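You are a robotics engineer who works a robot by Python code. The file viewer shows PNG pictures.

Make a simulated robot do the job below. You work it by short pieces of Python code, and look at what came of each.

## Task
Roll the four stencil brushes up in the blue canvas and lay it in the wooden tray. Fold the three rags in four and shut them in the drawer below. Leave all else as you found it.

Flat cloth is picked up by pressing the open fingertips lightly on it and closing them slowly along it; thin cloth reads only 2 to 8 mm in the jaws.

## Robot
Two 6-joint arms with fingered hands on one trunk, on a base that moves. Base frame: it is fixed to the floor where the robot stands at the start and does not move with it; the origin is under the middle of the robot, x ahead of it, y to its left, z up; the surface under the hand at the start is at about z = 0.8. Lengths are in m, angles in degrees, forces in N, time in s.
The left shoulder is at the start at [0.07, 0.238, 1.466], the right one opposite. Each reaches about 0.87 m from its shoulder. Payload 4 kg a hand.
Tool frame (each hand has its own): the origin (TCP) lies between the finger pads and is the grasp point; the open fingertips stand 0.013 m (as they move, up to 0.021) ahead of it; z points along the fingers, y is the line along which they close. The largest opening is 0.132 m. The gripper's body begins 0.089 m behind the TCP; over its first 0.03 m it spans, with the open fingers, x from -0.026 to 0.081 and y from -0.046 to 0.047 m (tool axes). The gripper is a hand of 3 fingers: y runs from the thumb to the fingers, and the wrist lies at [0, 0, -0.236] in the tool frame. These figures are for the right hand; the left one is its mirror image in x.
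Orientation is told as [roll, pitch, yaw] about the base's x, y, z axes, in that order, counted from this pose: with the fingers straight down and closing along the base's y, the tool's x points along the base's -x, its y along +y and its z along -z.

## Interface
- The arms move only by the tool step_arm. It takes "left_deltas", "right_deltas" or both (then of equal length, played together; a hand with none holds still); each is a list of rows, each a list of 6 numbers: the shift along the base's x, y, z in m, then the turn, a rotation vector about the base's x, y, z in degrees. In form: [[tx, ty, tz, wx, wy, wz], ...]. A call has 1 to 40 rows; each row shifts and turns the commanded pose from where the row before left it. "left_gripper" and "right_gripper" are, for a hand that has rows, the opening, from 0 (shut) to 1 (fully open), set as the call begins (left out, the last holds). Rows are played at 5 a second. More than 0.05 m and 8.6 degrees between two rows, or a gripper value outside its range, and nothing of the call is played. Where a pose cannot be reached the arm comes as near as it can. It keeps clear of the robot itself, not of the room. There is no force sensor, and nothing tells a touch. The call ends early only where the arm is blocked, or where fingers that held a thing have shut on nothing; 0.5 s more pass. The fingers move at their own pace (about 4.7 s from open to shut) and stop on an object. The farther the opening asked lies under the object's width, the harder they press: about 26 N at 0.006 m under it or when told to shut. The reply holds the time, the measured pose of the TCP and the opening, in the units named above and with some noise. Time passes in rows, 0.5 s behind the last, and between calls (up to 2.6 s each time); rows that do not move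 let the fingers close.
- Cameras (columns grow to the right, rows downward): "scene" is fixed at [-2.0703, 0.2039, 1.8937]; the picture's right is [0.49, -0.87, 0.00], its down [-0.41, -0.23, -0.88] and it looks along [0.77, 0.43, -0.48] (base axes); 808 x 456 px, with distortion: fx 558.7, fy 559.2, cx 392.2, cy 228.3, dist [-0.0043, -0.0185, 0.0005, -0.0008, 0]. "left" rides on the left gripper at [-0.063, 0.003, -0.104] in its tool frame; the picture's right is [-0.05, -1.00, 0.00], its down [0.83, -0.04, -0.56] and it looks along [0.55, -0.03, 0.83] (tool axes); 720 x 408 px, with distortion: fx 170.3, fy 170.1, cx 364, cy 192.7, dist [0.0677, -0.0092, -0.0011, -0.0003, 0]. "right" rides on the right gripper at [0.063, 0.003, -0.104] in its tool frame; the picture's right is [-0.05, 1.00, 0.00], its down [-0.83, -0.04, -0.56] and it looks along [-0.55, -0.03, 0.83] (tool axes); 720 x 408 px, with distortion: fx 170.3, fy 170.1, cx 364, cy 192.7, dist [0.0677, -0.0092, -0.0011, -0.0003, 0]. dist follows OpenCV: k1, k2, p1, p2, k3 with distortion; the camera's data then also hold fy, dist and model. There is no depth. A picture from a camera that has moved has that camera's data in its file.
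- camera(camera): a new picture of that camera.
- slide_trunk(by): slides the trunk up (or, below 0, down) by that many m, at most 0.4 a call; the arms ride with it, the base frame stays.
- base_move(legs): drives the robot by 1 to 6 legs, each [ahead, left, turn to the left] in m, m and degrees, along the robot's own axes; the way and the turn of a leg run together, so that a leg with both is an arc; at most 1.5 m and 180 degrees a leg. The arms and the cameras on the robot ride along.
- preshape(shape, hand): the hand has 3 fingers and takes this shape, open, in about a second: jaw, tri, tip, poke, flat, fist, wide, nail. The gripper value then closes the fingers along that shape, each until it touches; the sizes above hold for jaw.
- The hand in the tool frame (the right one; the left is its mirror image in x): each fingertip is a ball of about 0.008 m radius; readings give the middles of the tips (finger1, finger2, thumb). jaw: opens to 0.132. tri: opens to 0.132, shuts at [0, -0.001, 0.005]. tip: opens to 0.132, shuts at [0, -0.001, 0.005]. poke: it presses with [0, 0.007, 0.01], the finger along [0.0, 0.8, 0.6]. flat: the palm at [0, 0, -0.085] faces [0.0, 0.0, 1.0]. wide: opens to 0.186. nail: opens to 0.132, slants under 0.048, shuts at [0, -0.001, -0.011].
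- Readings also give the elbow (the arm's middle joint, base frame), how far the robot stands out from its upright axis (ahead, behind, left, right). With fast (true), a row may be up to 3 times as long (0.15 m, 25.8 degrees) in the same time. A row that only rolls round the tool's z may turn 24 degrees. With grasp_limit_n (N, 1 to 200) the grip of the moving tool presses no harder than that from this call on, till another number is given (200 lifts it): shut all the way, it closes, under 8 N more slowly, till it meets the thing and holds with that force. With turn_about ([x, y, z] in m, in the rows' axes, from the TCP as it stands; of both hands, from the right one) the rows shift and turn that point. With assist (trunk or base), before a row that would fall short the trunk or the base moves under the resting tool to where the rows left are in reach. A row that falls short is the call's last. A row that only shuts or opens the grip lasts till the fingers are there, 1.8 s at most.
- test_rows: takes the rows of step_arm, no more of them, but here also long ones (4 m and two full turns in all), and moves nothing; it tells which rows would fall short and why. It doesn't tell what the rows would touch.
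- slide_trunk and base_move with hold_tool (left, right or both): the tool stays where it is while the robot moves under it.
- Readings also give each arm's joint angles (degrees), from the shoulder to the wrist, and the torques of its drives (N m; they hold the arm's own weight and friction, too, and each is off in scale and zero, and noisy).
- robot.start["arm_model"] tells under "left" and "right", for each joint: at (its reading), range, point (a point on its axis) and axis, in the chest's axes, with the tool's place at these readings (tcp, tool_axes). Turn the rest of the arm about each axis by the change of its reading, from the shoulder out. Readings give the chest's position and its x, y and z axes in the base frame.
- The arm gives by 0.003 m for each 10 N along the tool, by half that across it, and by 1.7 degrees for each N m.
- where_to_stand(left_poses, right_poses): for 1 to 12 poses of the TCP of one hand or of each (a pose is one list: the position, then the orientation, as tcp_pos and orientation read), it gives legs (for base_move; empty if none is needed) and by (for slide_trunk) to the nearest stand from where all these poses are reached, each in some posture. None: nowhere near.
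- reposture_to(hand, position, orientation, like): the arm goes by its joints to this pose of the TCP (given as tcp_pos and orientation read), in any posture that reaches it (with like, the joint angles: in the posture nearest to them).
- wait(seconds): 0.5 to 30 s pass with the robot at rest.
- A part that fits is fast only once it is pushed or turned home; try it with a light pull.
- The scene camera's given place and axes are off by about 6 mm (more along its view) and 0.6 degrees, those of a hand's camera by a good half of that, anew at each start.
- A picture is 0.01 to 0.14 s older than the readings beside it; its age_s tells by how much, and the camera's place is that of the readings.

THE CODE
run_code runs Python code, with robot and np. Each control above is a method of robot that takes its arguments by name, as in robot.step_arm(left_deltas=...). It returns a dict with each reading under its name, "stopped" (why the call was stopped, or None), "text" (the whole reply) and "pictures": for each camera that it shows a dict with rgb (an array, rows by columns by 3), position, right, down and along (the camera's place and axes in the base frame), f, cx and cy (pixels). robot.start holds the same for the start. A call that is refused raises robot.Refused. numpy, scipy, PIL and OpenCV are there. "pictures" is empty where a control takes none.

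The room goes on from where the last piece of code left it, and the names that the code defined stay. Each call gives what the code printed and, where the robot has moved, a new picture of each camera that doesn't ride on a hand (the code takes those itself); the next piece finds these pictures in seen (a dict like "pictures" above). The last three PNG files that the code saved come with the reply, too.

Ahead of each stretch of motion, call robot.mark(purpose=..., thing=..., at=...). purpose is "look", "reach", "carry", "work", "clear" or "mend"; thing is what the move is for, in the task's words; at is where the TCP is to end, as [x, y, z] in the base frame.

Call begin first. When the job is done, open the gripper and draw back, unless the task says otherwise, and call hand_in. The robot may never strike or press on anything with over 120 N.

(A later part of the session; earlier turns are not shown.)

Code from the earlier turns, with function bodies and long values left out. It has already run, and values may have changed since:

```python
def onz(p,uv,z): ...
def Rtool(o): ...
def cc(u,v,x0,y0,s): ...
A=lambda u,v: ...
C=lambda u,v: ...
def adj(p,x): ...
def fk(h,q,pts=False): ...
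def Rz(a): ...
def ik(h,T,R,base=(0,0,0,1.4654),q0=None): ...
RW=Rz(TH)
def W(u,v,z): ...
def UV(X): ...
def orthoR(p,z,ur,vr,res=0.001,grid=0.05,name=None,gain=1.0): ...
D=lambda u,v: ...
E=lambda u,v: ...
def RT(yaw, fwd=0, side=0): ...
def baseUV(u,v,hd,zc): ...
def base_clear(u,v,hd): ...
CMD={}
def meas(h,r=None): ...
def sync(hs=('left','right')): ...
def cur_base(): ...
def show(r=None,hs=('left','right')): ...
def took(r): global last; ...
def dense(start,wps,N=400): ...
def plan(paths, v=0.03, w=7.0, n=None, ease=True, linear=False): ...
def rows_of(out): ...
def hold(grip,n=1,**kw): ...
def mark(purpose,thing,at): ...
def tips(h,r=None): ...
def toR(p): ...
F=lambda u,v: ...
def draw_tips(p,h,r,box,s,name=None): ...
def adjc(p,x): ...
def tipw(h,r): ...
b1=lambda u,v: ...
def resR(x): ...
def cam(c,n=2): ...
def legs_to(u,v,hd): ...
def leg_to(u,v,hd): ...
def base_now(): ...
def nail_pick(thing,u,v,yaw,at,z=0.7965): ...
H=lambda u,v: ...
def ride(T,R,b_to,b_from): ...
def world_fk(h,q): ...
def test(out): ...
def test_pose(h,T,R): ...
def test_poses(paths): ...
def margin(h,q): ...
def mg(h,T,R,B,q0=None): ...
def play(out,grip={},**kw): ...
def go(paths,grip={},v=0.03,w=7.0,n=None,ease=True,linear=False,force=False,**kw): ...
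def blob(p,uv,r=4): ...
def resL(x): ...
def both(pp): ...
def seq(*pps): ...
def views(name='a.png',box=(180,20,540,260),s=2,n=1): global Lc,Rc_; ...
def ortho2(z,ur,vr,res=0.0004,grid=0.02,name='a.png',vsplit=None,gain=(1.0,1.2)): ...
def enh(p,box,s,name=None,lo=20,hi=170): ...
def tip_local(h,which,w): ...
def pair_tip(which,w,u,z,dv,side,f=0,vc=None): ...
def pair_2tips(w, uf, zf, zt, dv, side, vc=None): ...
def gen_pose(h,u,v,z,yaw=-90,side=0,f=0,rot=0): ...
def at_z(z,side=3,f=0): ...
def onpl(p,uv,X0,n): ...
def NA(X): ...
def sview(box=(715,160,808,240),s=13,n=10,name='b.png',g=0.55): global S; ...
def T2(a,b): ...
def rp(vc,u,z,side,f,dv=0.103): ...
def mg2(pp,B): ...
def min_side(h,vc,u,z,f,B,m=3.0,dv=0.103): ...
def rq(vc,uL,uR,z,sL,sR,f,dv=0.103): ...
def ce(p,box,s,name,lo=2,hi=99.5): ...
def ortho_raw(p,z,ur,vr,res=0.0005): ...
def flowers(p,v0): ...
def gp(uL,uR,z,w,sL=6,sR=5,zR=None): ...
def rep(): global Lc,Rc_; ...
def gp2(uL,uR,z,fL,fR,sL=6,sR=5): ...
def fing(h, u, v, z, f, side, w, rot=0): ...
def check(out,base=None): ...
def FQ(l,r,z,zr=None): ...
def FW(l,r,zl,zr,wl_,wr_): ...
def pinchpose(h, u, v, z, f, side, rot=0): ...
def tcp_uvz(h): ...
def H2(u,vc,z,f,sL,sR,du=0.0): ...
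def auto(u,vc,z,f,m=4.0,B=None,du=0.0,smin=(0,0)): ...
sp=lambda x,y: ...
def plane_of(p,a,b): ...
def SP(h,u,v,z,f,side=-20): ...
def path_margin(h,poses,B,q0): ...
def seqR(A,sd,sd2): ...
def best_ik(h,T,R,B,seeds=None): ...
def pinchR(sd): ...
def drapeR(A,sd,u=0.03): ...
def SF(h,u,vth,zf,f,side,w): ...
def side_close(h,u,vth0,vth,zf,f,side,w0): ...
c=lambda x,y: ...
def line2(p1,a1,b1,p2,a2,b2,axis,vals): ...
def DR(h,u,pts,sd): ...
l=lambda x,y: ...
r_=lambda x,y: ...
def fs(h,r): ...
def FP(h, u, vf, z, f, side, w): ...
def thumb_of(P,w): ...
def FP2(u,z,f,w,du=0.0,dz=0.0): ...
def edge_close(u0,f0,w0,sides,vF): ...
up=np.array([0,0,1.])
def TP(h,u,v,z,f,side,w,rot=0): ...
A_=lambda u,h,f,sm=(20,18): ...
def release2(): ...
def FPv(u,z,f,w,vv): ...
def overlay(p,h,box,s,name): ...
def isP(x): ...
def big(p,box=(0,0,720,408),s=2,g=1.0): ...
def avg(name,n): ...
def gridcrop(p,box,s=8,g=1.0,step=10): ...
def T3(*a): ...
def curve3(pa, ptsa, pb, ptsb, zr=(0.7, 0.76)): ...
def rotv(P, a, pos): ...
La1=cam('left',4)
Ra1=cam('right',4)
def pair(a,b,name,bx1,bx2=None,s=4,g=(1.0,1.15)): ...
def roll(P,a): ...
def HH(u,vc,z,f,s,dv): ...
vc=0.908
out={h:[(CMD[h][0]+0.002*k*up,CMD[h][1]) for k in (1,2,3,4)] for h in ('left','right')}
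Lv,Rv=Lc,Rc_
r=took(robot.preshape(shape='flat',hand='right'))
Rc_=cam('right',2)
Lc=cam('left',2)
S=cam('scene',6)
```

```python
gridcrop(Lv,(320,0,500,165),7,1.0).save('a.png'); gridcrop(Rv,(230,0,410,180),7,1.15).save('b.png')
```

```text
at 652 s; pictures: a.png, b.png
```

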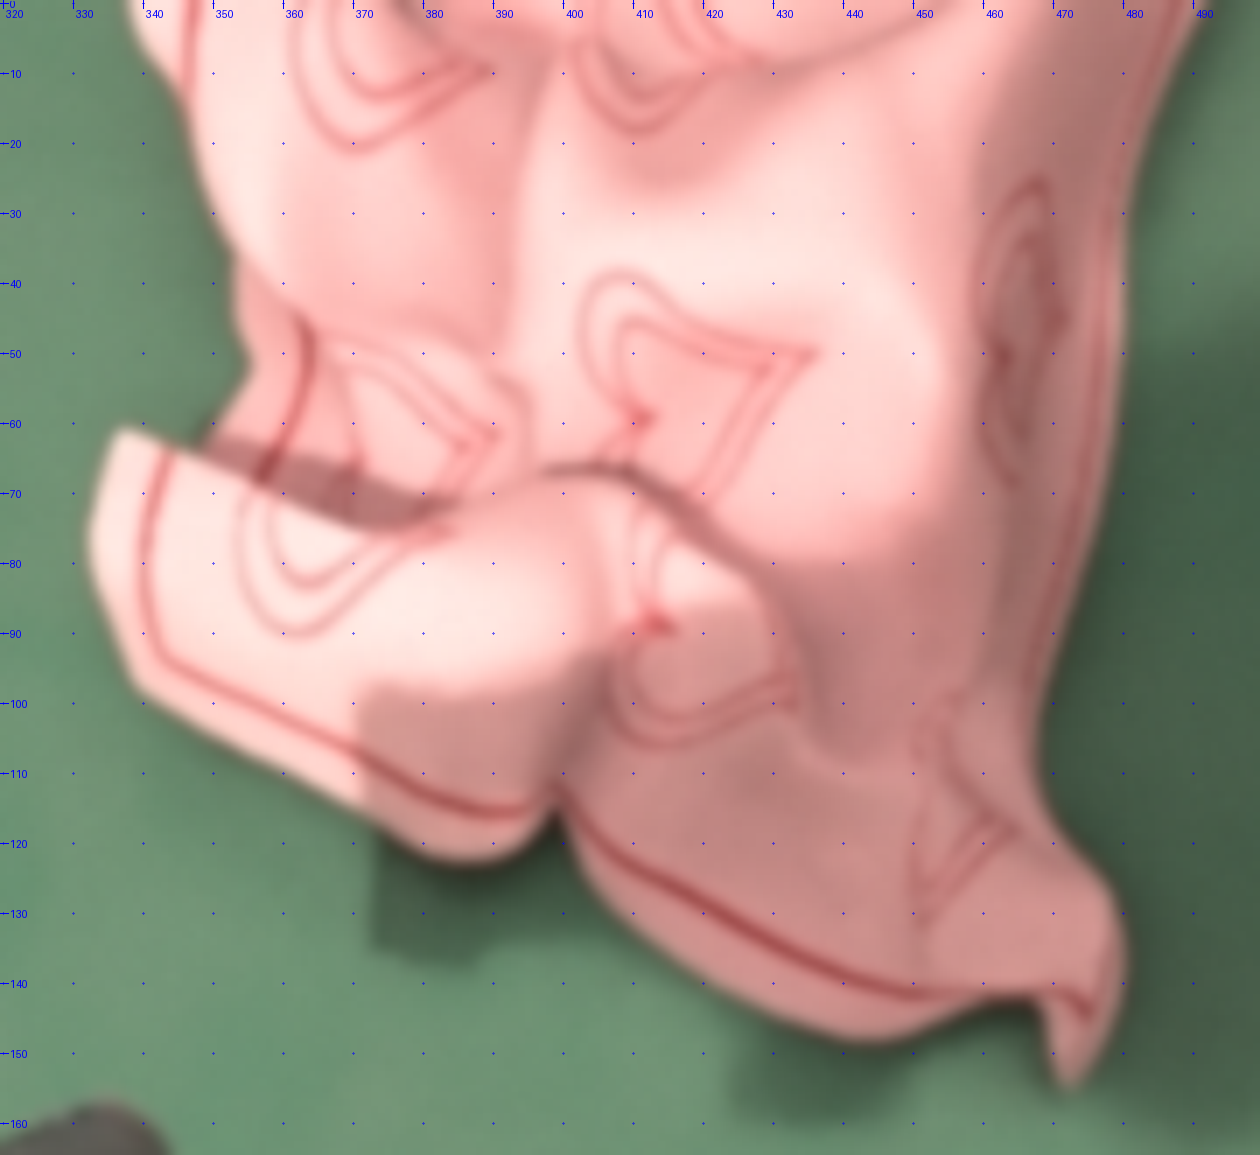

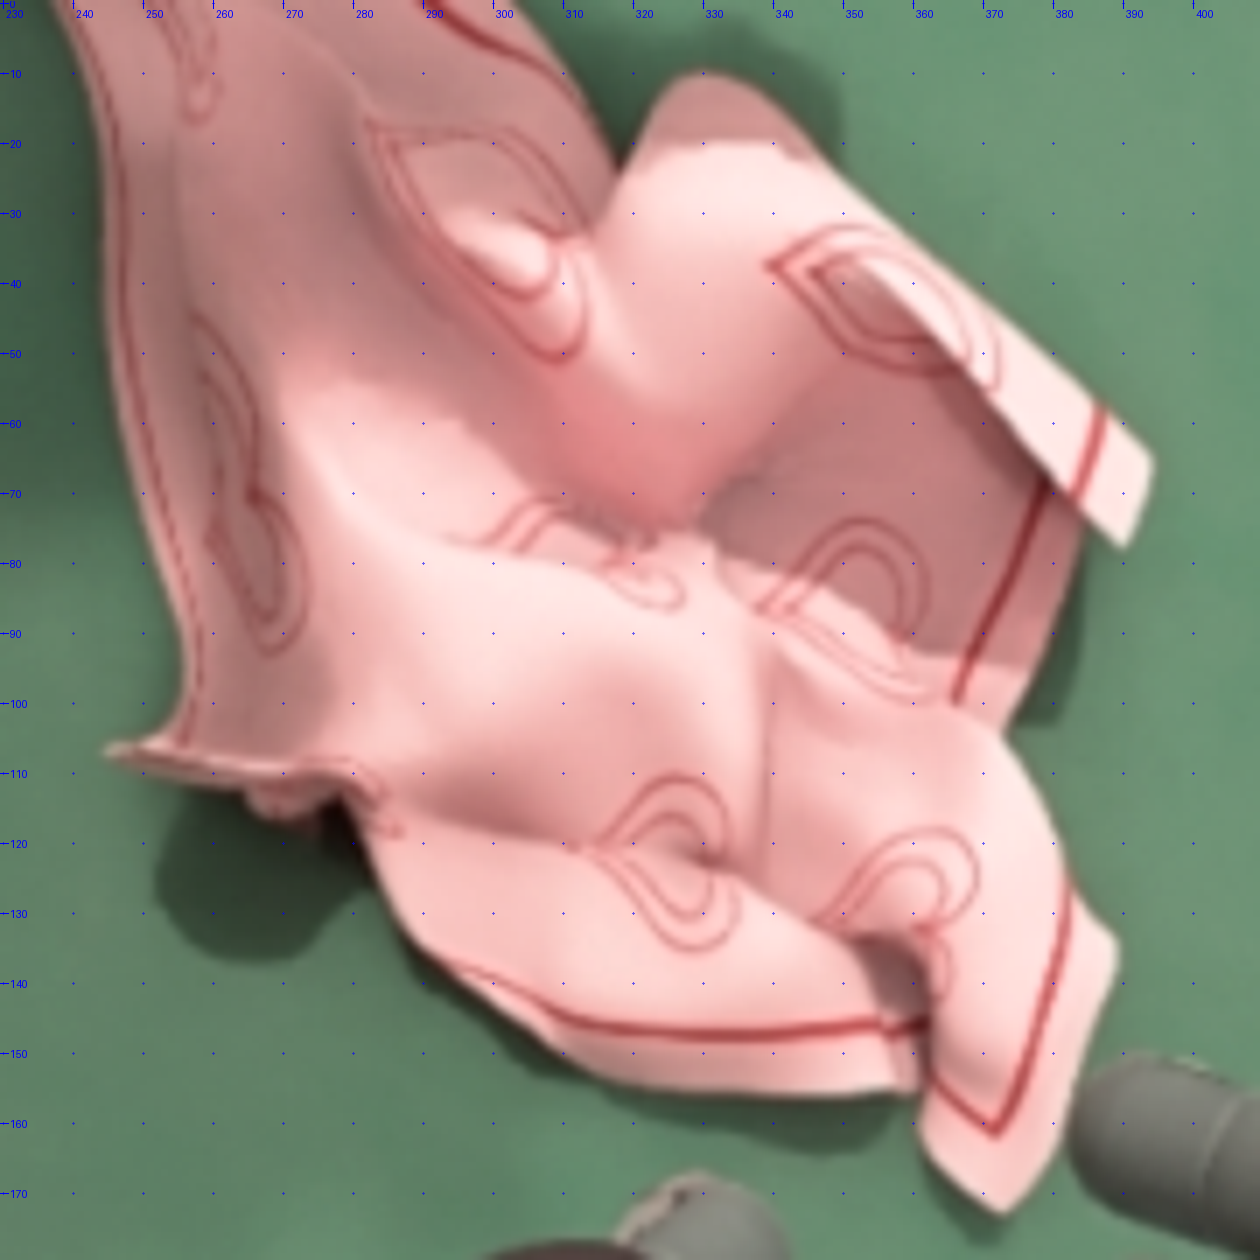

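```python
for k,(a,b) in {'RLheart tip':((384,75.5),(338.5,37.3)),'LMdim':((416,90),(303,30.5)),'LMtip':((433,101),(282,16.5)),'rear fold edge':((337,61),(390,77.5)),'rear fold b':((343.5,64),(383.3,71)),'RearMtip':((391,62),(337.5,86.7)),'FMdim':((462,50.5),(265.5,70.5)),'RRtip':((389,9),(345.5,131)),'RMtip':((428,7.5),(313.5,121))}.items(): print(k,T3((Lv,a),(Rv,b)))
for k,a in {'RLb':(343,93.5),'lefthem1':(370,107),'lefthem2':(390,115.5),'lefthem3':(410,123.5),'lefthem4':(450,141.5),'FLb':(475,144.5)}.items(): print(k,[UV(onz(Lv,a,z))[:2].round(3).tolist() for z in (0.802,0.82,0.84)])
for k,a in {'RRb':(371.7,161.5),'rh':(330,147.5),'rh2':(295,138),'FRapex':(244.5,107),'FRblob':(270,116)}.items(): print(k,[UV(onz(Rv,a,z))[:2].round(3).tolist() for z in (0.802,0.82,0.84)])
```

```text
RLheart tip (array([0.2836, 0.9233, 0.8414]), [[1.5, -0.0], [1.6, 0.0]])
LMdim (array([0.2509, 0.9335, 0.8227]), [[1.4, -0.1], [1.5, 0.2]])
LMtip (array([0.2321, 0.9446, 0.8169]), [[1.2, -0.1], [1.3, 0.3]])
rear fold edge (array([0.3464, 0.8979, 0.8341]), [[0.6, 0.1], [0.6, -0.1]])
rear fold b (array([0.3366, 0.903 , 0.8356]), [[0.7, 0.1], [0.7, -0.1]])
RearMtip (array([0.2868, 0.893 , 0.8054]), [[0.8, -0.0], [0.8, -0.0]])
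FMdim (array([0.2096, 0.8969, 0.81  ]), [[2.2, -0.6], [2.1, 0.4]])
RRtip (array([0.2935, 0.8402, 0.8061]), [[0.9, -0.1], [0.8, -0.0]])
RMtip (array([0.2513, 0.8502, 0.8081]), [[-0.5, 0.1], [-0.4, -0.0]])
RLb [[0.356, 0.92], [0.346, 0.927], [0.335, 0.936]]
lefthem1 [[0.314, 0.94], [0.307, 0.946], [0.3, 0.952]]
lefthem2 [[0.285, 0.953], [0.281, 0.957], [0.276, 0.963]]
lefthem3 [[0.258, 0.964], [0.256, 0.968], [0.253, 0.972]]
lefthem4 [[0.209, 0.986], [0.21, 0.989], [0.212, 0.991]]
FLb [[0.183, 0.99], [0.187, 0.992], [0.19, 0.995]]
RRb [[0.331, 0.798], [0.324, 0.798], [0.315, 0.798]]
rh [[0.27, 0.819], [0.267, 0.817], [0.264, 0.815]]
rh2 [[0.228, 0.83], [0.228, 0.828], [0.228, 0.825]]
FRapex [[0.181, 0.861], [0.185, 0.856], [0.189, 0.851]]
FRblob [[0.204, 0.854], [0.206, 0.85], [0.208, 0.845]]
at 652 s; pictures: none, as the robot has not moved
```

```python
r=took(robot.preshape(shape='flat',hand='left')); print(r['left_fingertips'])
def FLT(h,u,v,z,f=42,rot=45):
    _,R=gen_pose(h,0,0,0,side=0,f=f,rot=rot if h=='right' else -rot); off=RW.T@R@np.array([0,0.0228,0.016]); return (W(u-off[0],v-off[1],z-off[2]),R)
def FF(l,r_,f=42,rl=45,rr=45): return {'left':FLT('left',*l,f,rl),'right':FLT('right',*r_,f,rr)}
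ZP=0.8062
r=go(seq(FF((0.303,0.945,0.865),(0.245,0.832,0.85)),FF((0.308,0.946,0.835),(0.245,0.832,0.815)),FF((0.318,0.956,ZP),(0.245,0.832,ZP))),v=0.018)
print(tips('left'),tips('right'))
La1=cam('left',2); Ra1=cam('right',2)
r=go(seq(FF((0.362,1.005,ZP),(0.25,0.797,ZP))),v=0.007,ease=False)
print(tips('left'),tips('right'))
Lc=cam('left',2); Rc_=cam('right',2)
pair(La1,Ra1,'a.png',(180,0,540,260),s=2.2); pair(Lc,Rc_,'b.png',(180,0,540,260),s=2.2); S=cam('scene',6); gridcrop(S,(470,125,590,205),9,1.2,10).save('c.png')
```

```text
[[-0.0123, 0.0213, 0.016], [0.013, 0.0224, 0.0162], [-0.0006, 0.0183, 0.0028]]
check left rows 12 min margin 1.1 at 5 worst err 0.0001 q end [ 24.  -5.   0.  35.  43. -35. -75.]
check right rows 12 min margin 6.2 at 4 worst err 0.0001 q end [  5.  -4.   0.  62.  38. -43. -68.]
Traceback (most recent call last):
  File "code268", line 6, in <module>
    r=go(seq(FF((0.303,0.945,0.865),(0.245,0.832,0.85)),FF((0.308,0.946,0.835),(0.245,0.832,0.815)),FF((0.318,0.956,ZP),(0.245,0.832,ZP))),v=0.018)
  File "code41", line 22, in go
    out=plan(paths,v,w,n,ease,linear); check(out)
                                       ~~~~~^^^^^
  File "code110", line 10, in check
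    if mmin<99: raise RuntimeError('margin too small')
                ^^^^^^^^^^^^^^^^^^^^^^^^^^^^^^^^^^^^^^
RuntimeError: margin too small
at 653 s; pictures: scene
```

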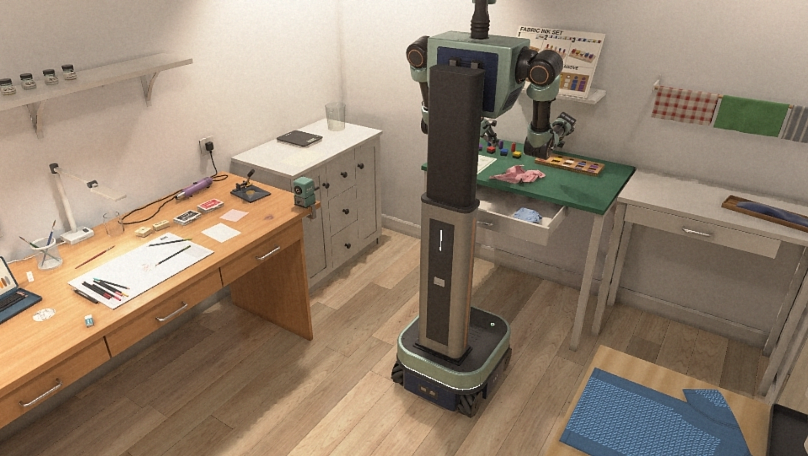

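```python
for zc in (1.44,1.39,1.34):
    B=baseUV(-0.30,0.902,0,zc); print(zc)
    for (u,v,rot) in [(0.303,0.945,55),(0.41,1.01,40),(0.2,0.97,50),(0.19,1.01,40)]:
        q,e=ik('left',*FLT('left',u,v,ZP,42,rot),B,[20,-3,0,60,40,-45,-70]); print('  ',u,v,round(margin('left',q),1),round(e,4),q.round())
print(tips('left'),tips('right'))
```

```text
1.44
   0.303 0.945 8.1 0.0 [ 27.  -4.   0.  30.  48. -41. -86.]
   0.41 1.01 13.5 0.0471 [ 36.  -1.   0.  22.  38. -29. -66.]
   0.2 0.97 6.1 0.0001 [ -1.  -3.   0.  69.  40. -47. -73.]
   0.19 1.01 8.1 0.0 [ -7.  -1.   0.  76.  38. -42. -64.]
1.39
   0.303 0.945 4.9 0.0 [ 19.  -5.   0.  54.  37. -53. -72.]
   0.41 1.01 14.4 0.0075 [ 42.  -1.   0.  16.  47. -33. -74.]
   0.2 0.97 5.5 0.0001 [ -4.  -4.   0.  83.  34. -55. -65.]
   0.19 1.01 7.9 0.0 [-10.  -2.   0.  89.  33. -50. -56.]
1.34
   0.303 0.945 4.3 0.0 [ 16.  -5.   0.  68.  32. -61. -65.]
   0.41 1.01 12.8 0.0 [ 33.  -1.   0.  42.  35. -46. -58.]
   0.2 0.97 4.7 0.0 [ -6.  -5.   0.  94.  31. -63. -60.]
   0.19 1.01 7.6 0.0 [-12.  -2.   0. 100.  29. -57. -50.]
[[0.2929 1.0151 0.9291]
 [0.2979 1.0381 0.9198]
 [0.2874 1.0312 0.9347]] [[0.2939 0.8008 0.9297]
 [0.2972 0.7804 0.9208]
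 [0.2871 0.7845 0.9358]]
at 653 s; pictures: none, as the robot has not moved
```

```python
r=took(robot.slide_trunk(by=-0.08)); sync()
r=go(seq(FF((0.303,0.975,0.86),(0.26,0.81,0.85),rl=45),FF((0.308,0.948,0.838),(0.245,0.832,0.818),rl=55),FF((0.318,0.956,ZP),(0.245,0.832,ZP),rl=55)),v=0.016)
print(tips('left'),tips('right'))
La1=cam('left',2); Ra1=cam('right',2)
r=go(seq(FF((0.362,1.005,ZP),(0.25,0.797,ZP),rl=55)),v=0.007,ease=False)
print(tips('left'),tips('right'))
Lc=cam('left',2); Rc_=cam('right',2)
pair(La1,Ra1,'a.png',(180,0,540,260),s=2.2); pair(Lc,Rc_,'b.png',(180,0,540,260),s=2.2); S=cam('scene',6); gridcrop(S,(470,125,590,205),9,1.2,10).save('c.png')
```

```text
check left rows 13 min margin 3.8 at 8 worst err 0.0000 q end [ 20.  -4.   0.  58.  36. -57. -69.]
check right rows 13 min margin 6.5 at 9 worst err 0.0000 q end [ -0.  -5.   0.  84.  29. -56. -56.]
t 657.3 stopped None base [-0.2309, 0.9223, -4.0] chest z 1.3604
left uvz [0.3018 0.9782 0.8043] err mm [-0.3 -0.5  1.5] rot err [-0.2 -0.3 -0. ] w 0.0 q [19.5, -3.7, 0.0, 59.4, 36.1, -57.5, -68.8] tq [11.41, 0.53, 0.35, 4.32, 0.09, 0.26, 0.06]
right uvz [0.2252 0.8116 0.8043] err mm [-0.3 -0.9  1.5] rot err [ 0.3 -0.3 -0.2] w 0.0 q [-0.2, -5.1, 0.0, 84.3, 29.3, -56.1, -56.6] tq [7.69, -0.76, -0.13, 5.22, 0.16, 0.37, -0.02]
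[[0.3068 0.9498 0.8068]
 [0.3267 0.9636 0.8078]
 [0.3097 0.966  0.8178]] [[0.2362 0.839  0.808 ]
 [0.2549 0.8238 0.8096]
 [0.2379 0.8247 0.8188]]
check left rows 10 min margin 6.6 at 0 worst err 0.0000 q end [ 32.   1.   0.  40.  45. -54. -77.]
check right rows 10 min margin 7.2 at 0 worst err 0.0001 q end [  1.   0.   0.  83.  34. -57. -57.]
t 660.1 stopped None base [-0.2309, 0.9223, -4.0] chest z 1.3603
left uvz [0.3463 1.0277 0.8039] err mm [0.2 0.  1.1] rot err [-0.3 -0.2 -0.1] w 0.0 q [31.2, 1.6, 0.0, 41.4, 44.9, -54.9, -76.8] tq [13.14, 3.11, 0.35, 4.82, -0.2, 0.61, 0.18]
right uvz [0.2317 0.7806 0.8072] err mm [1.3 3.1 4.4] rot err [ 0.8 -0.6 -0.2] w 0.0 q [0.7, -0.1, 0.0, 83.9, 35.1, -56.5, -57.0] tq [4.95, 4.05, -0.18, 3.43, -1.31, 0.02, -0.01]
[[0.3512 0.9993 0.8065]
 [0.3712 1.013  0.8074]
 [0.353  1.0176 0.8174]] [[0.2389 0.8045 0.8065]
 [0.2597 0.792  0.8119]
 [0.244  0.7936 0.8203]]
at 660 s; pictures: scene, a.png, b.png, c.png
```

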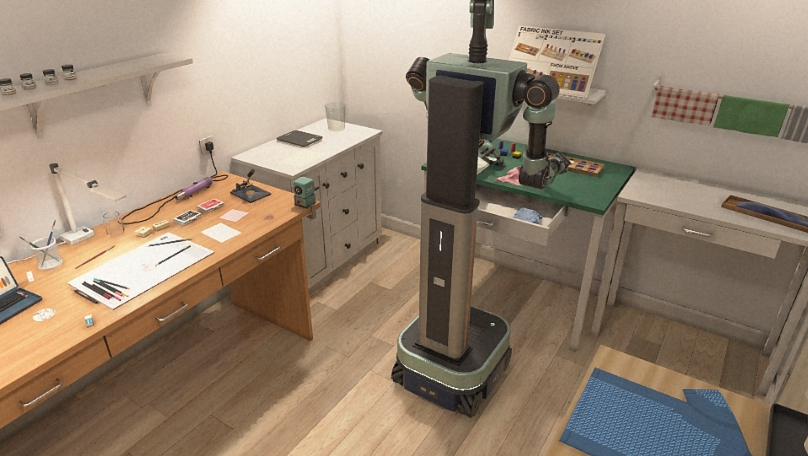

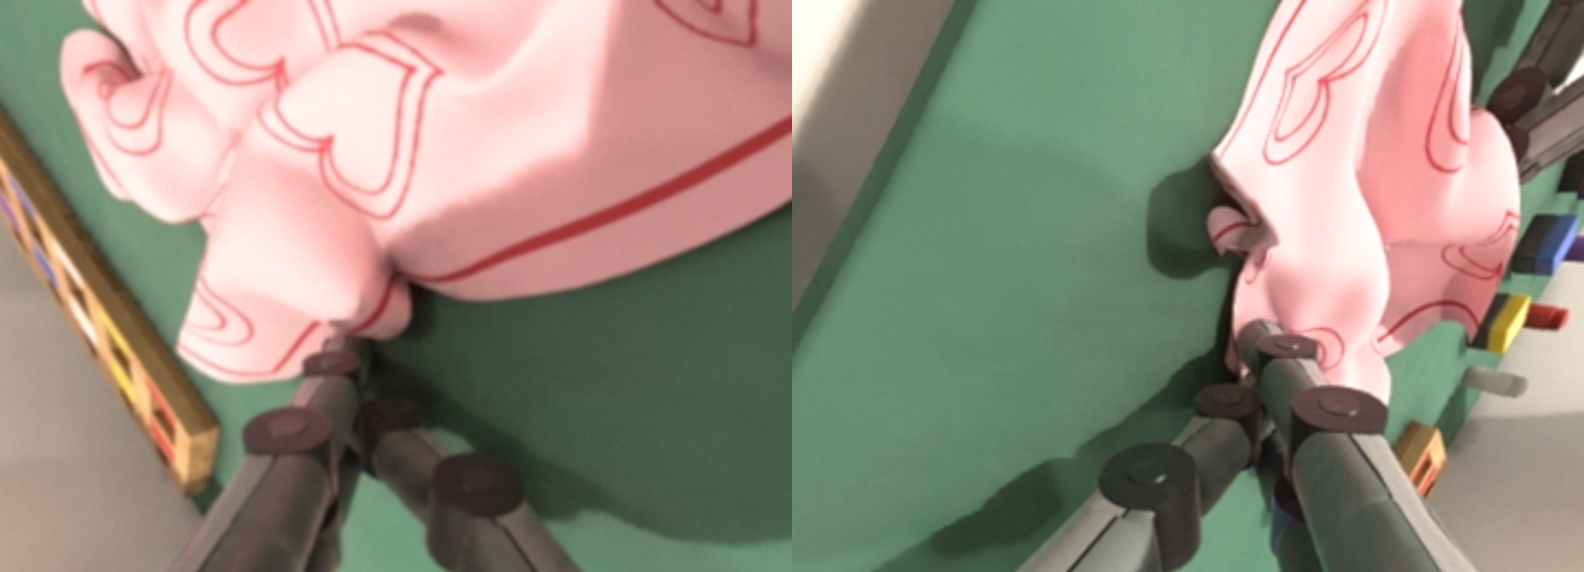

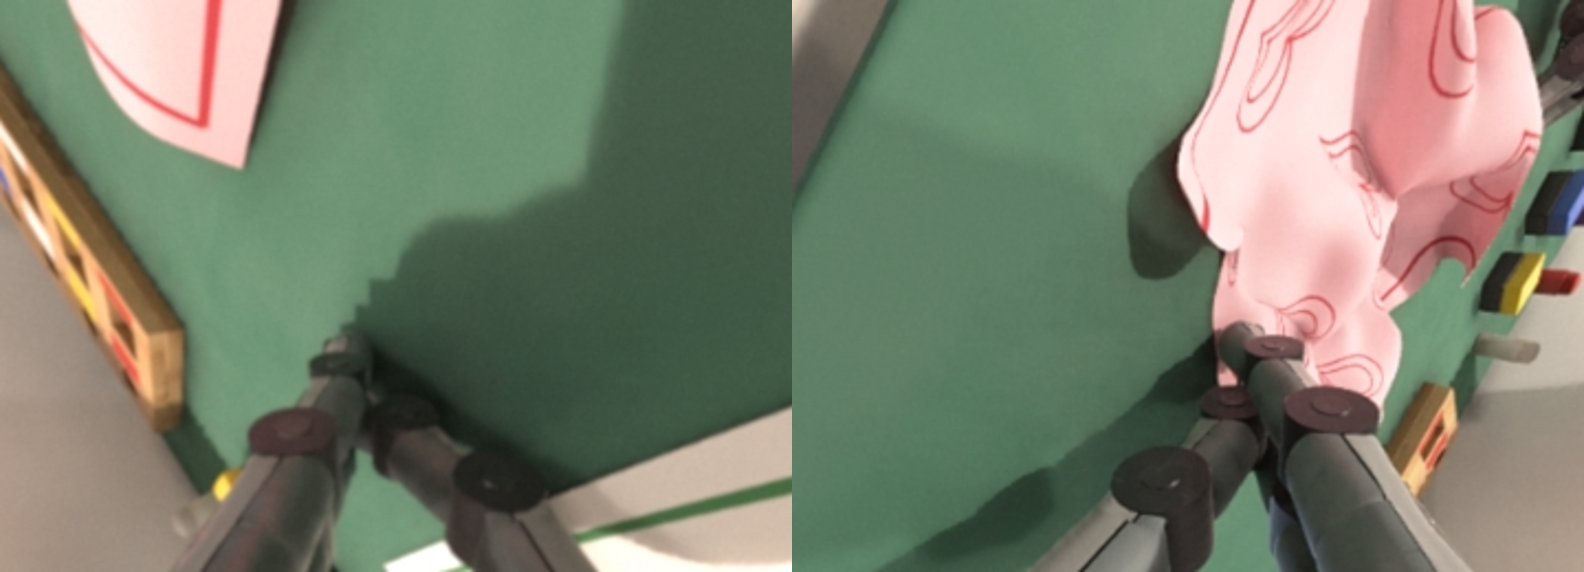

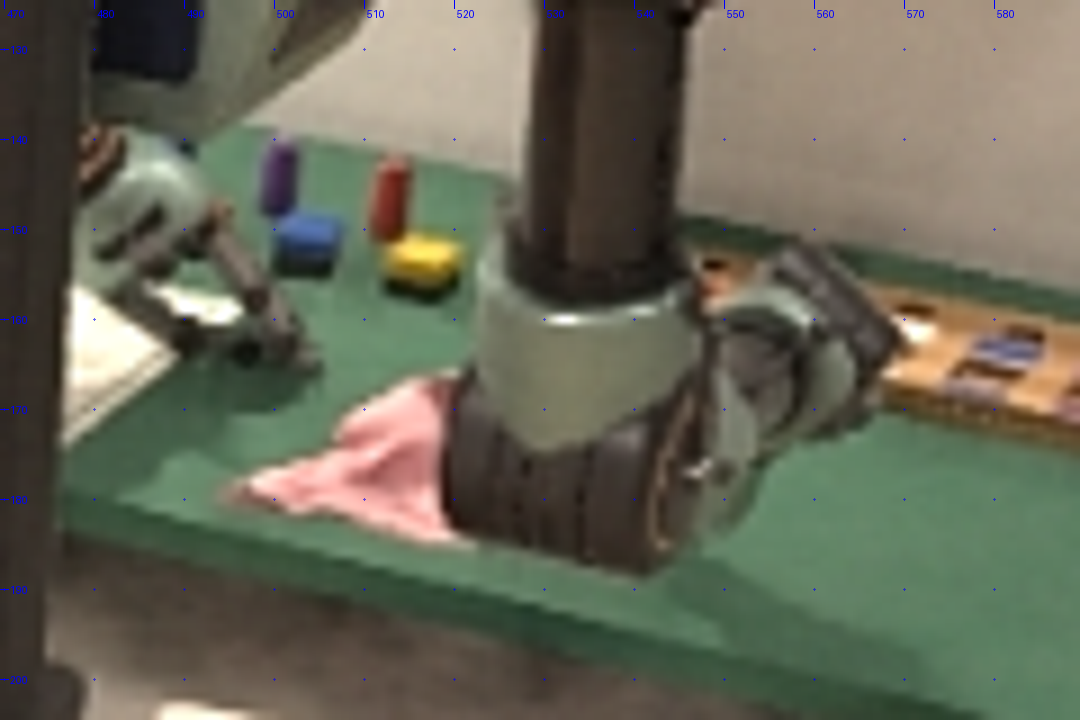

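```python
r=go({'left':[FLT('left',0.35,1.0,0.85,42,55),FLT('left',0.31,0.965,0.89,38,62)]},v=0.02)
Lc=cam('left',4); Rc_=cam('right',4)
ortho2(0.805,(0.14,0.48),(0.74,1.07),0.00042,0.02,'b.png'); gridcrop(Lc,(200,0,520,220),5,1.0).save('a.png')
```

```text
check left rows 8 min margin 6.4 at 7 worst err 0.0000 q end [ 21.  -3.   0.  75.  31. -78. -63.]
t 662.9 stopped None base [-0.2309, 0.9223, -4.0] chest z 1.3603
left uvz [0.2983 0.9911 0.8879] err mm [ 1.4  1.5 -0.7] rot err [ 0.1 -0.   0.2] w 0.0 q [20.6, -3.1, 0.0, 75.6, 30.4, -77.8, -63.1] tq [13.28, -1.47, 0.29, 5.59, 0.49, 0.22, 0.16]
at 663 s; pictures: scene, b.png, a.png
```

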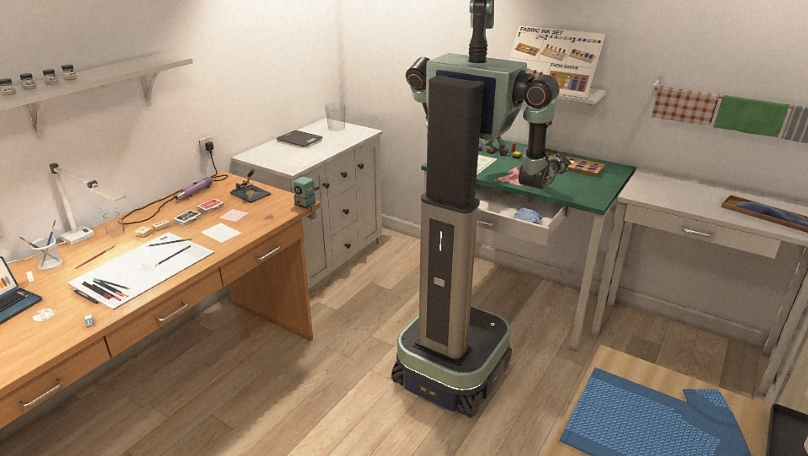

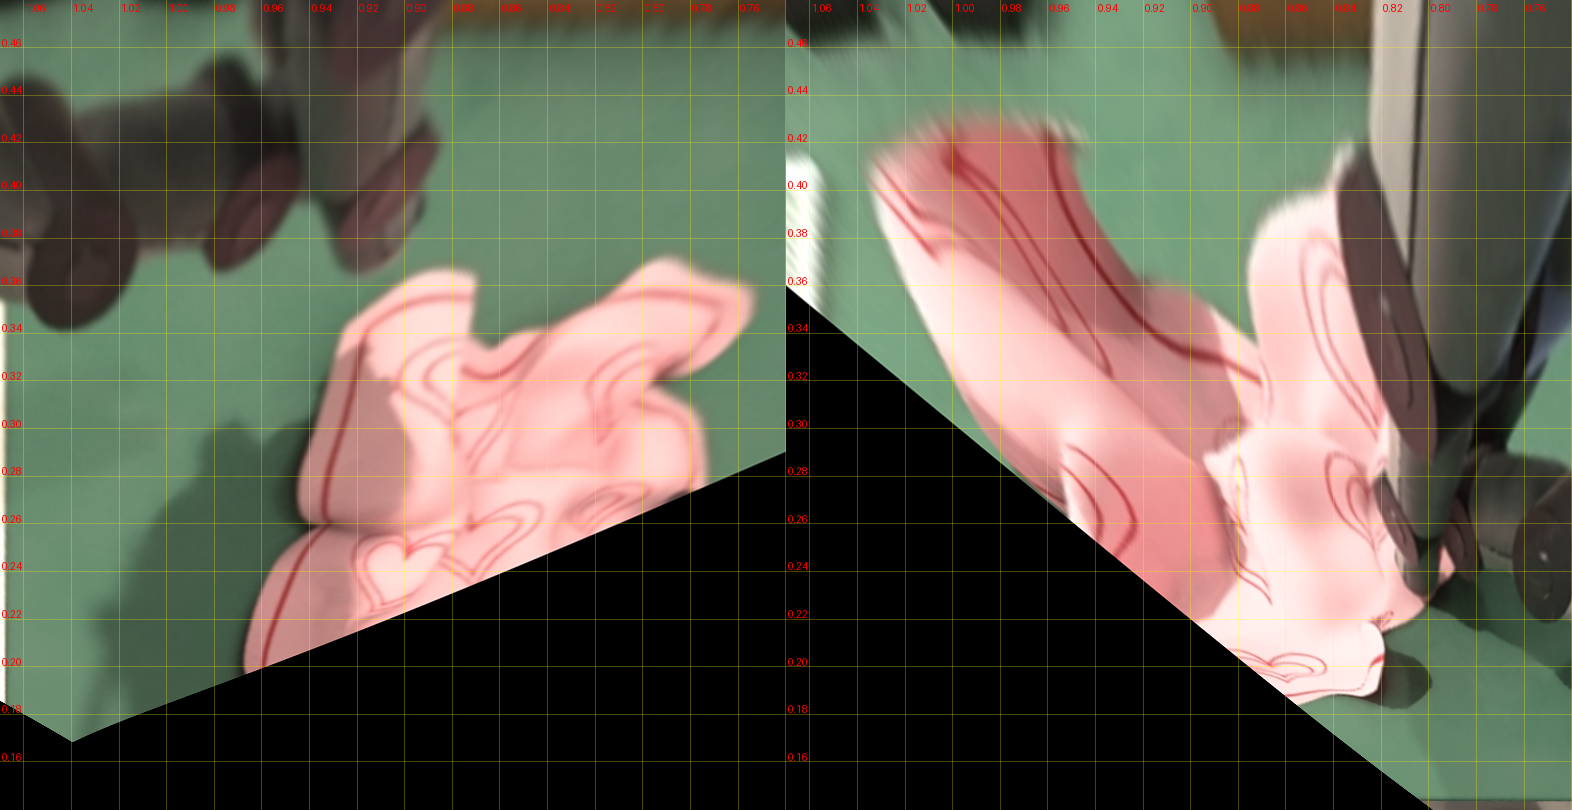

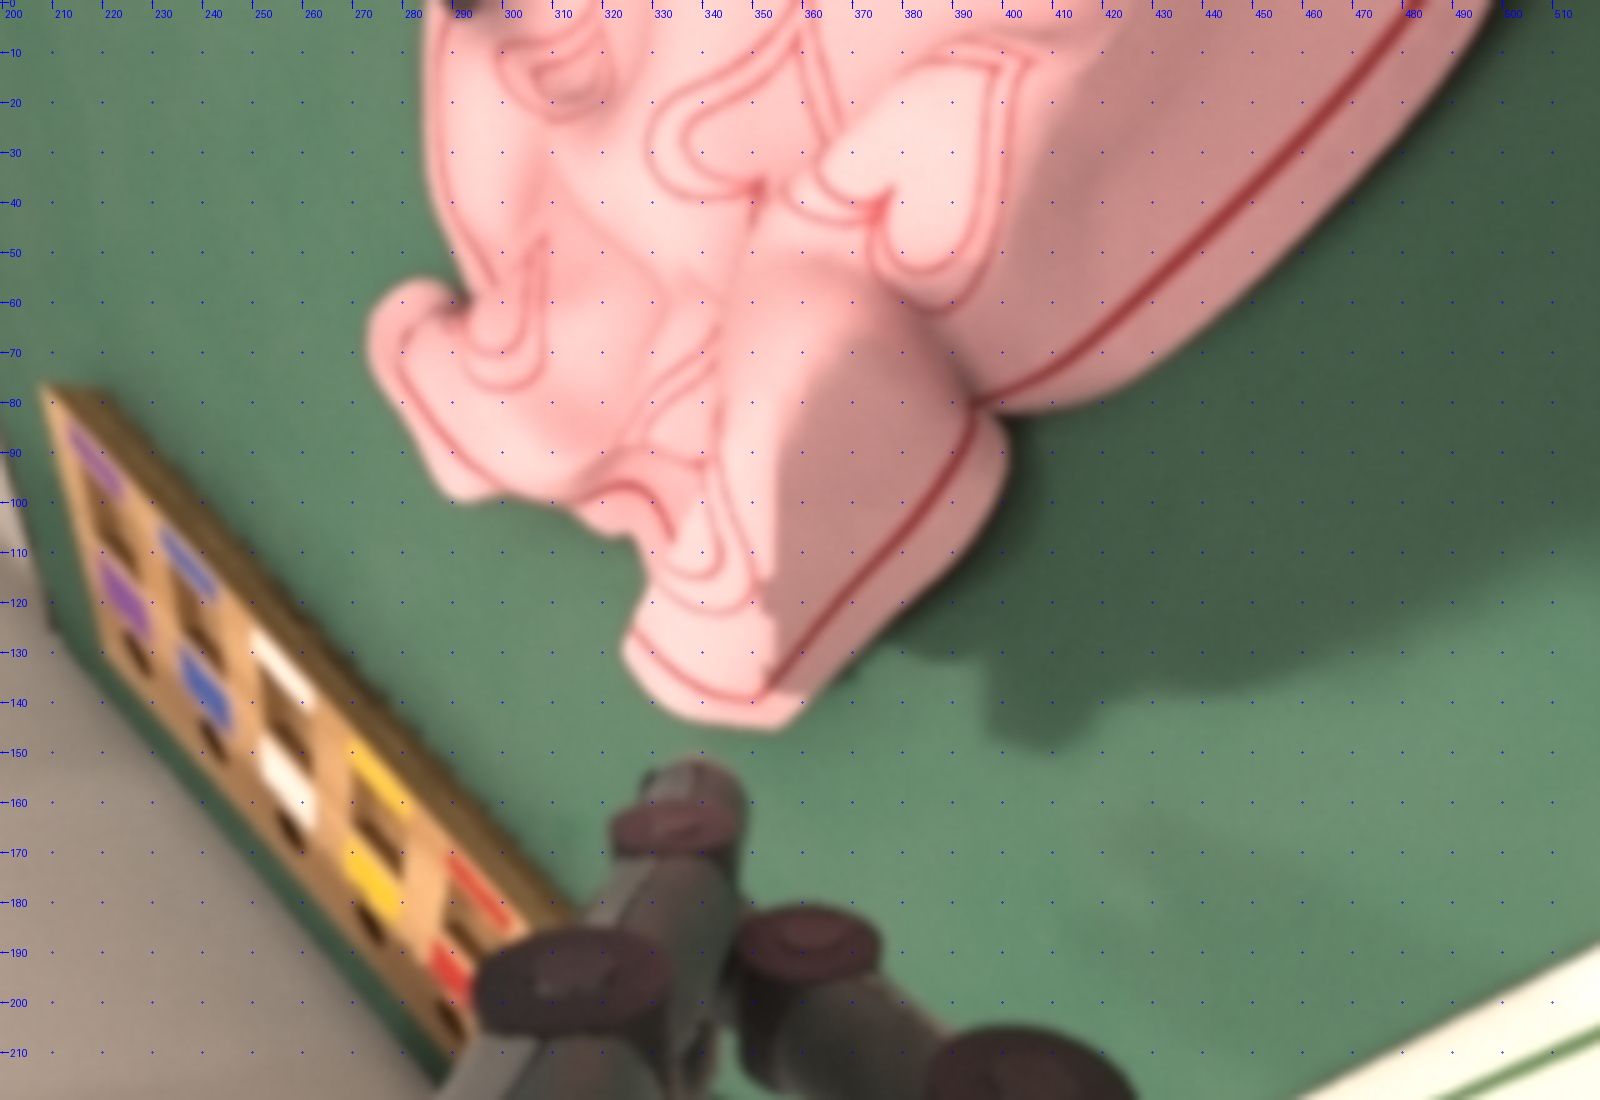

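```python
r=go({'left':[FLT('left',0.302,0.917,0.845,47,64),FLT('left',0.305,0.919,0.8055,47,64)]},v=0.014)
print(tips('left')); La1=cam('left',2)
r=go({'left':[FLT('left',0.345,0.965,0.8055,45,58)]},v=0.007,ease=False)
print(tips('left'),tips('right'))
Lc=cam('left',2); Rc_=cam('right',2)
pair(La1,Lc,'a.png',(180,0,540,260),s=2.2,g=(1,1)); big(Rc_,(260,0,600,260),3,1.1).save('b.png'); S=cam('scene',6); gridcrop(S,(470,125,590,205),9,1.2,10).save('c.png')
```

```text
check left rows 10 min margin 3.6 at 4 worst err 0.0001 q end [ 23.  -5.   0.  50.  45. -58. -83.]
t 665.4 stopped None base [-0.2309, 0.9223, -4.0] chest z 1.3604
left uvz [0.2938 0.9439 0.802 ] err mm [0.7 0.4 2.3] rot err [-0.6  0.   0.1] w 0.0 q [23.0, -4.4, 0.0, 50.9, 45.3, -58.3, -82.4] tq [11.4, 0.13, 0.31, 3.5, -0.11, 0.37, 0.05]
[[0.2955 0.9135 0.808 ]
 [0.3165 0.9238 0.8088]
 [0.3007 0.9293 0.8168]]
check left rows 9 min margin 6.5 at 0 worst err 0.0001 q end [ 29.  -1.   0.  43.  46. -54. -80.]
t 667.9 stopped None base [-0.2309, 0.9223, -4.0] chest z 1.3604
left uvz [0.3314 0.984  0.8046] err mm [ 0.9 -4.3  3.9] rot err [-0.9 -0.3 -0.2] w 0.0 q [28.8, -1.3, 0.0, 43.3, 47.0, -54.5, -80.2] tq [11.41, 5.91, 0.33, 2.94, -1.42, 1.48, 0.13]
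[[0.3339 0.9573 0.8062]
 [0.3565 0.965  0.8102]
 [0.3406 0.9697 0.8203]] [[0.2382 0.8029 0.8072]
 [0.2598 0.791  0.8125]
 [0.2441 0.7926 0.8209]]
at 668 s; pictures: scene, a.png, b.png, c.png
```

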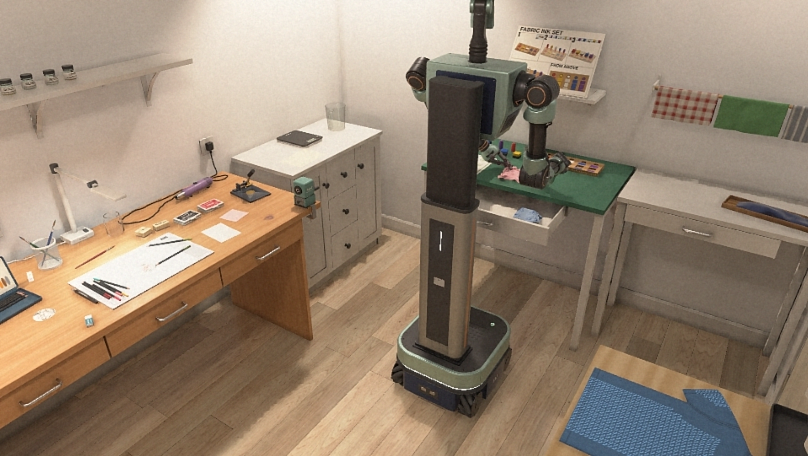

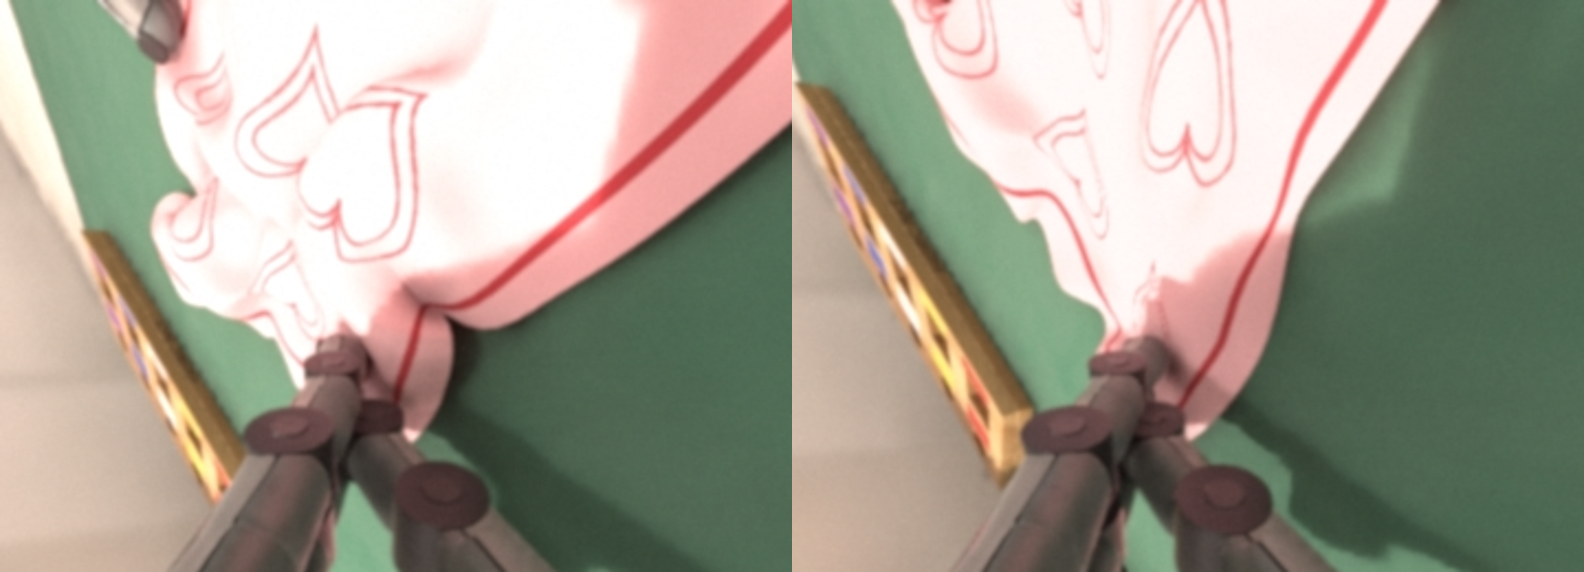

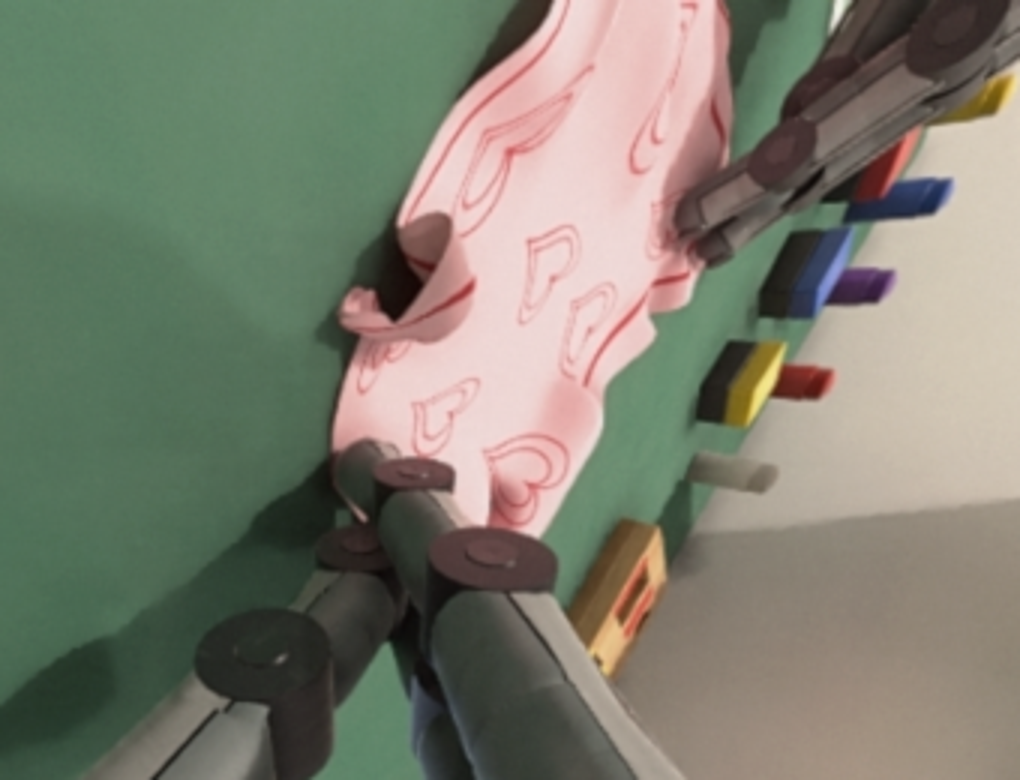

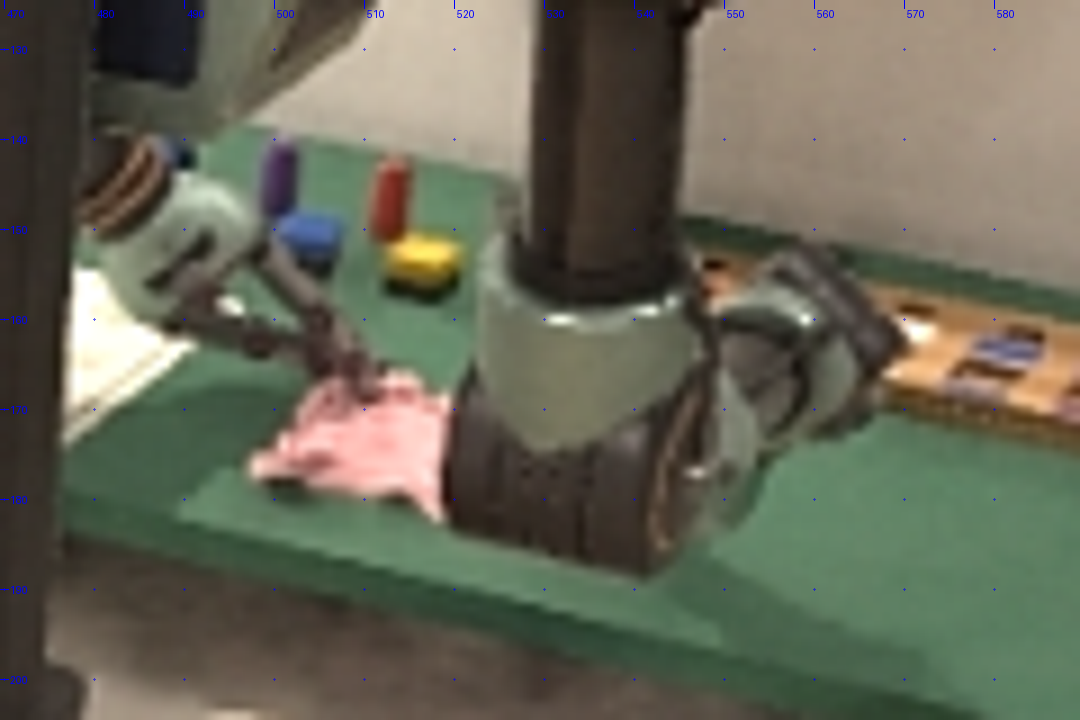

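```python
Lc=cam('left',4); Rc_=cam('right',4)
ortho2(0.801,(0.14,0.48),(0.74,1.07),0.00042,0.02,'b.png',gain=(0.9,1.05))
```

```text
at 668 s; pictures: b.png
```

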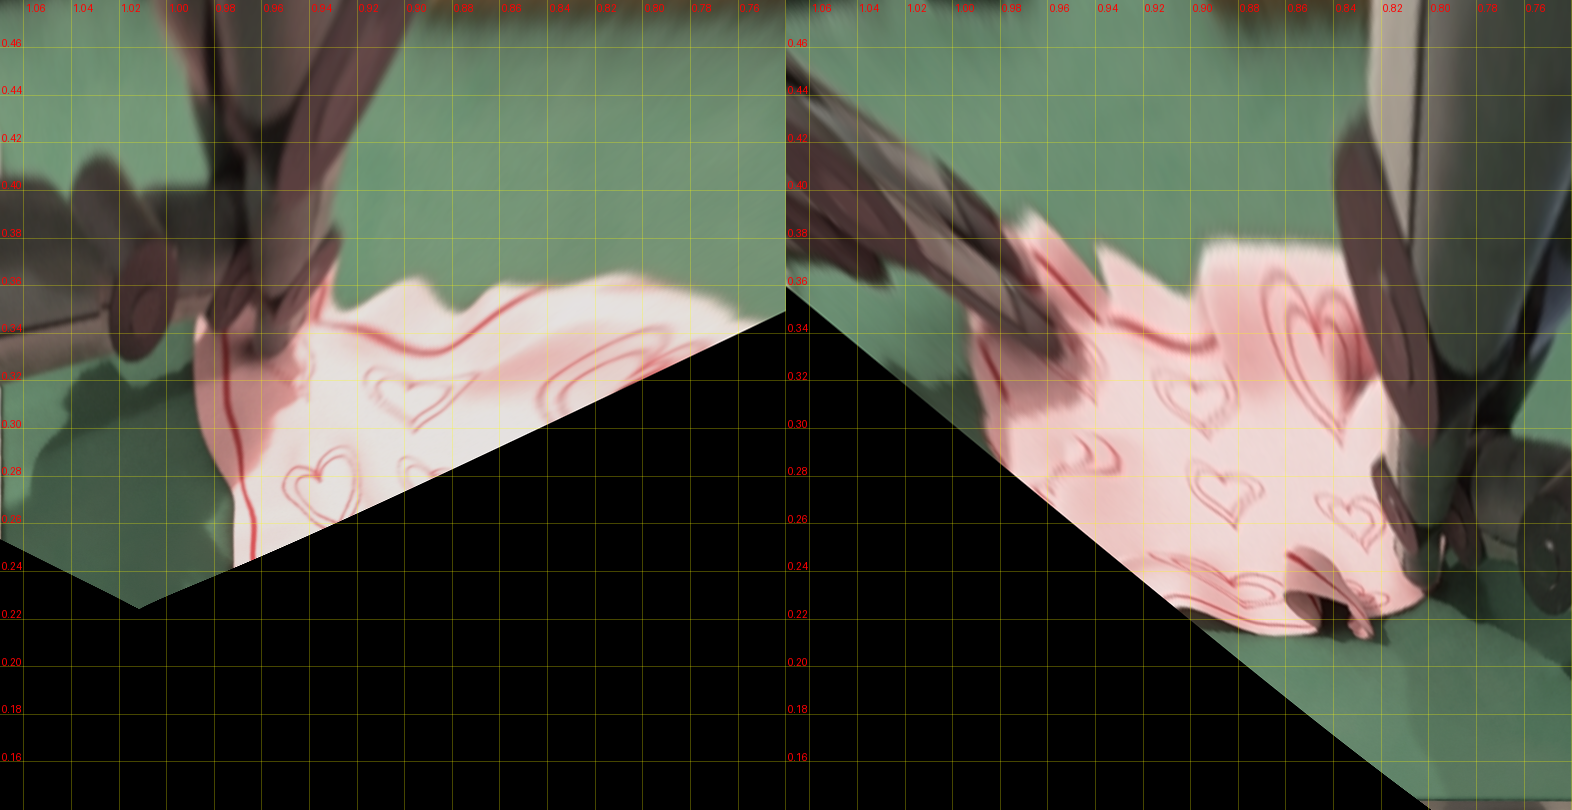

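```python
r=took(robot.wait(seconds=2.0)); show(r)
r=go({'left':[FLT('left',0.356,0.978,0.8055,45,58)]},v=0.004,ease=False)
print(tips('left'),tips('right'))
Lc=cam('left',4); Rc_=cam('right',4)
ortho2(0.801,(0.14,0.48),(0.74,1.07),0.00042,0.02,'b.png',gain=(0.9,1.05))
```

```text
t 670.3 stopped None base [-0.2308, 0.9223, -4.0] chest z 1.3604
left uvz [0.3333 0.983  0.8062] err mm [ 2.9 -5.3  5.5] rot err [-0.9 -0.6 -0. ] w 0.0 q [28.9, -1.3, 0.0, 43.5, 46.9, -54.3, -80.0] tq [8.39, 7.38, 0.33, 1.96, -1.83, 0.84, 0.02]
right uvz [0.2318 0.7796 0.8078] err mm [1.4 2.1 5. ] rot err [ 0.8 -0.7 -0.3] w 0.0 q [0.8, -0.1, 0.0, 83.8, 35.1, -56.5, -57.0] tq [3.99, 3.75, -0.18, 3.34, -1.35, -0.17, -0.02]
check left rows 5 min margin 11.8 at 0 worst err 0.0001 q end [ 32.   0.   0.  37.  49. -53. -83.]
t 671.8 stopped None base [-0.2309, 0.9223, -4.0] chest z 1.3604
left uvz [0.3418 0.9958 0.8061] err mm [ 0.3 -5.4  5.4] rot err [-1.1 -0.3 -0.2] w 0.0 q [32.2, 0.0, 0.0, 38.0, 49.5, -54.0, -82.8] tq [11.07, 8.46, 0.32, 2.48, -1.66, 1.62, 0.07]
[[0.3422 0.9714 0.8058]
 [0.3671 0.9776 0.8116]
 [0.3499 0.9814 0.821 ]] [[0.2381 0.8029 0.8073]
 [0.2597 0.791  0.8125]
 [0.244  0.7926 0.8209]]
at 672 s; pictures: scene, b.png
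```

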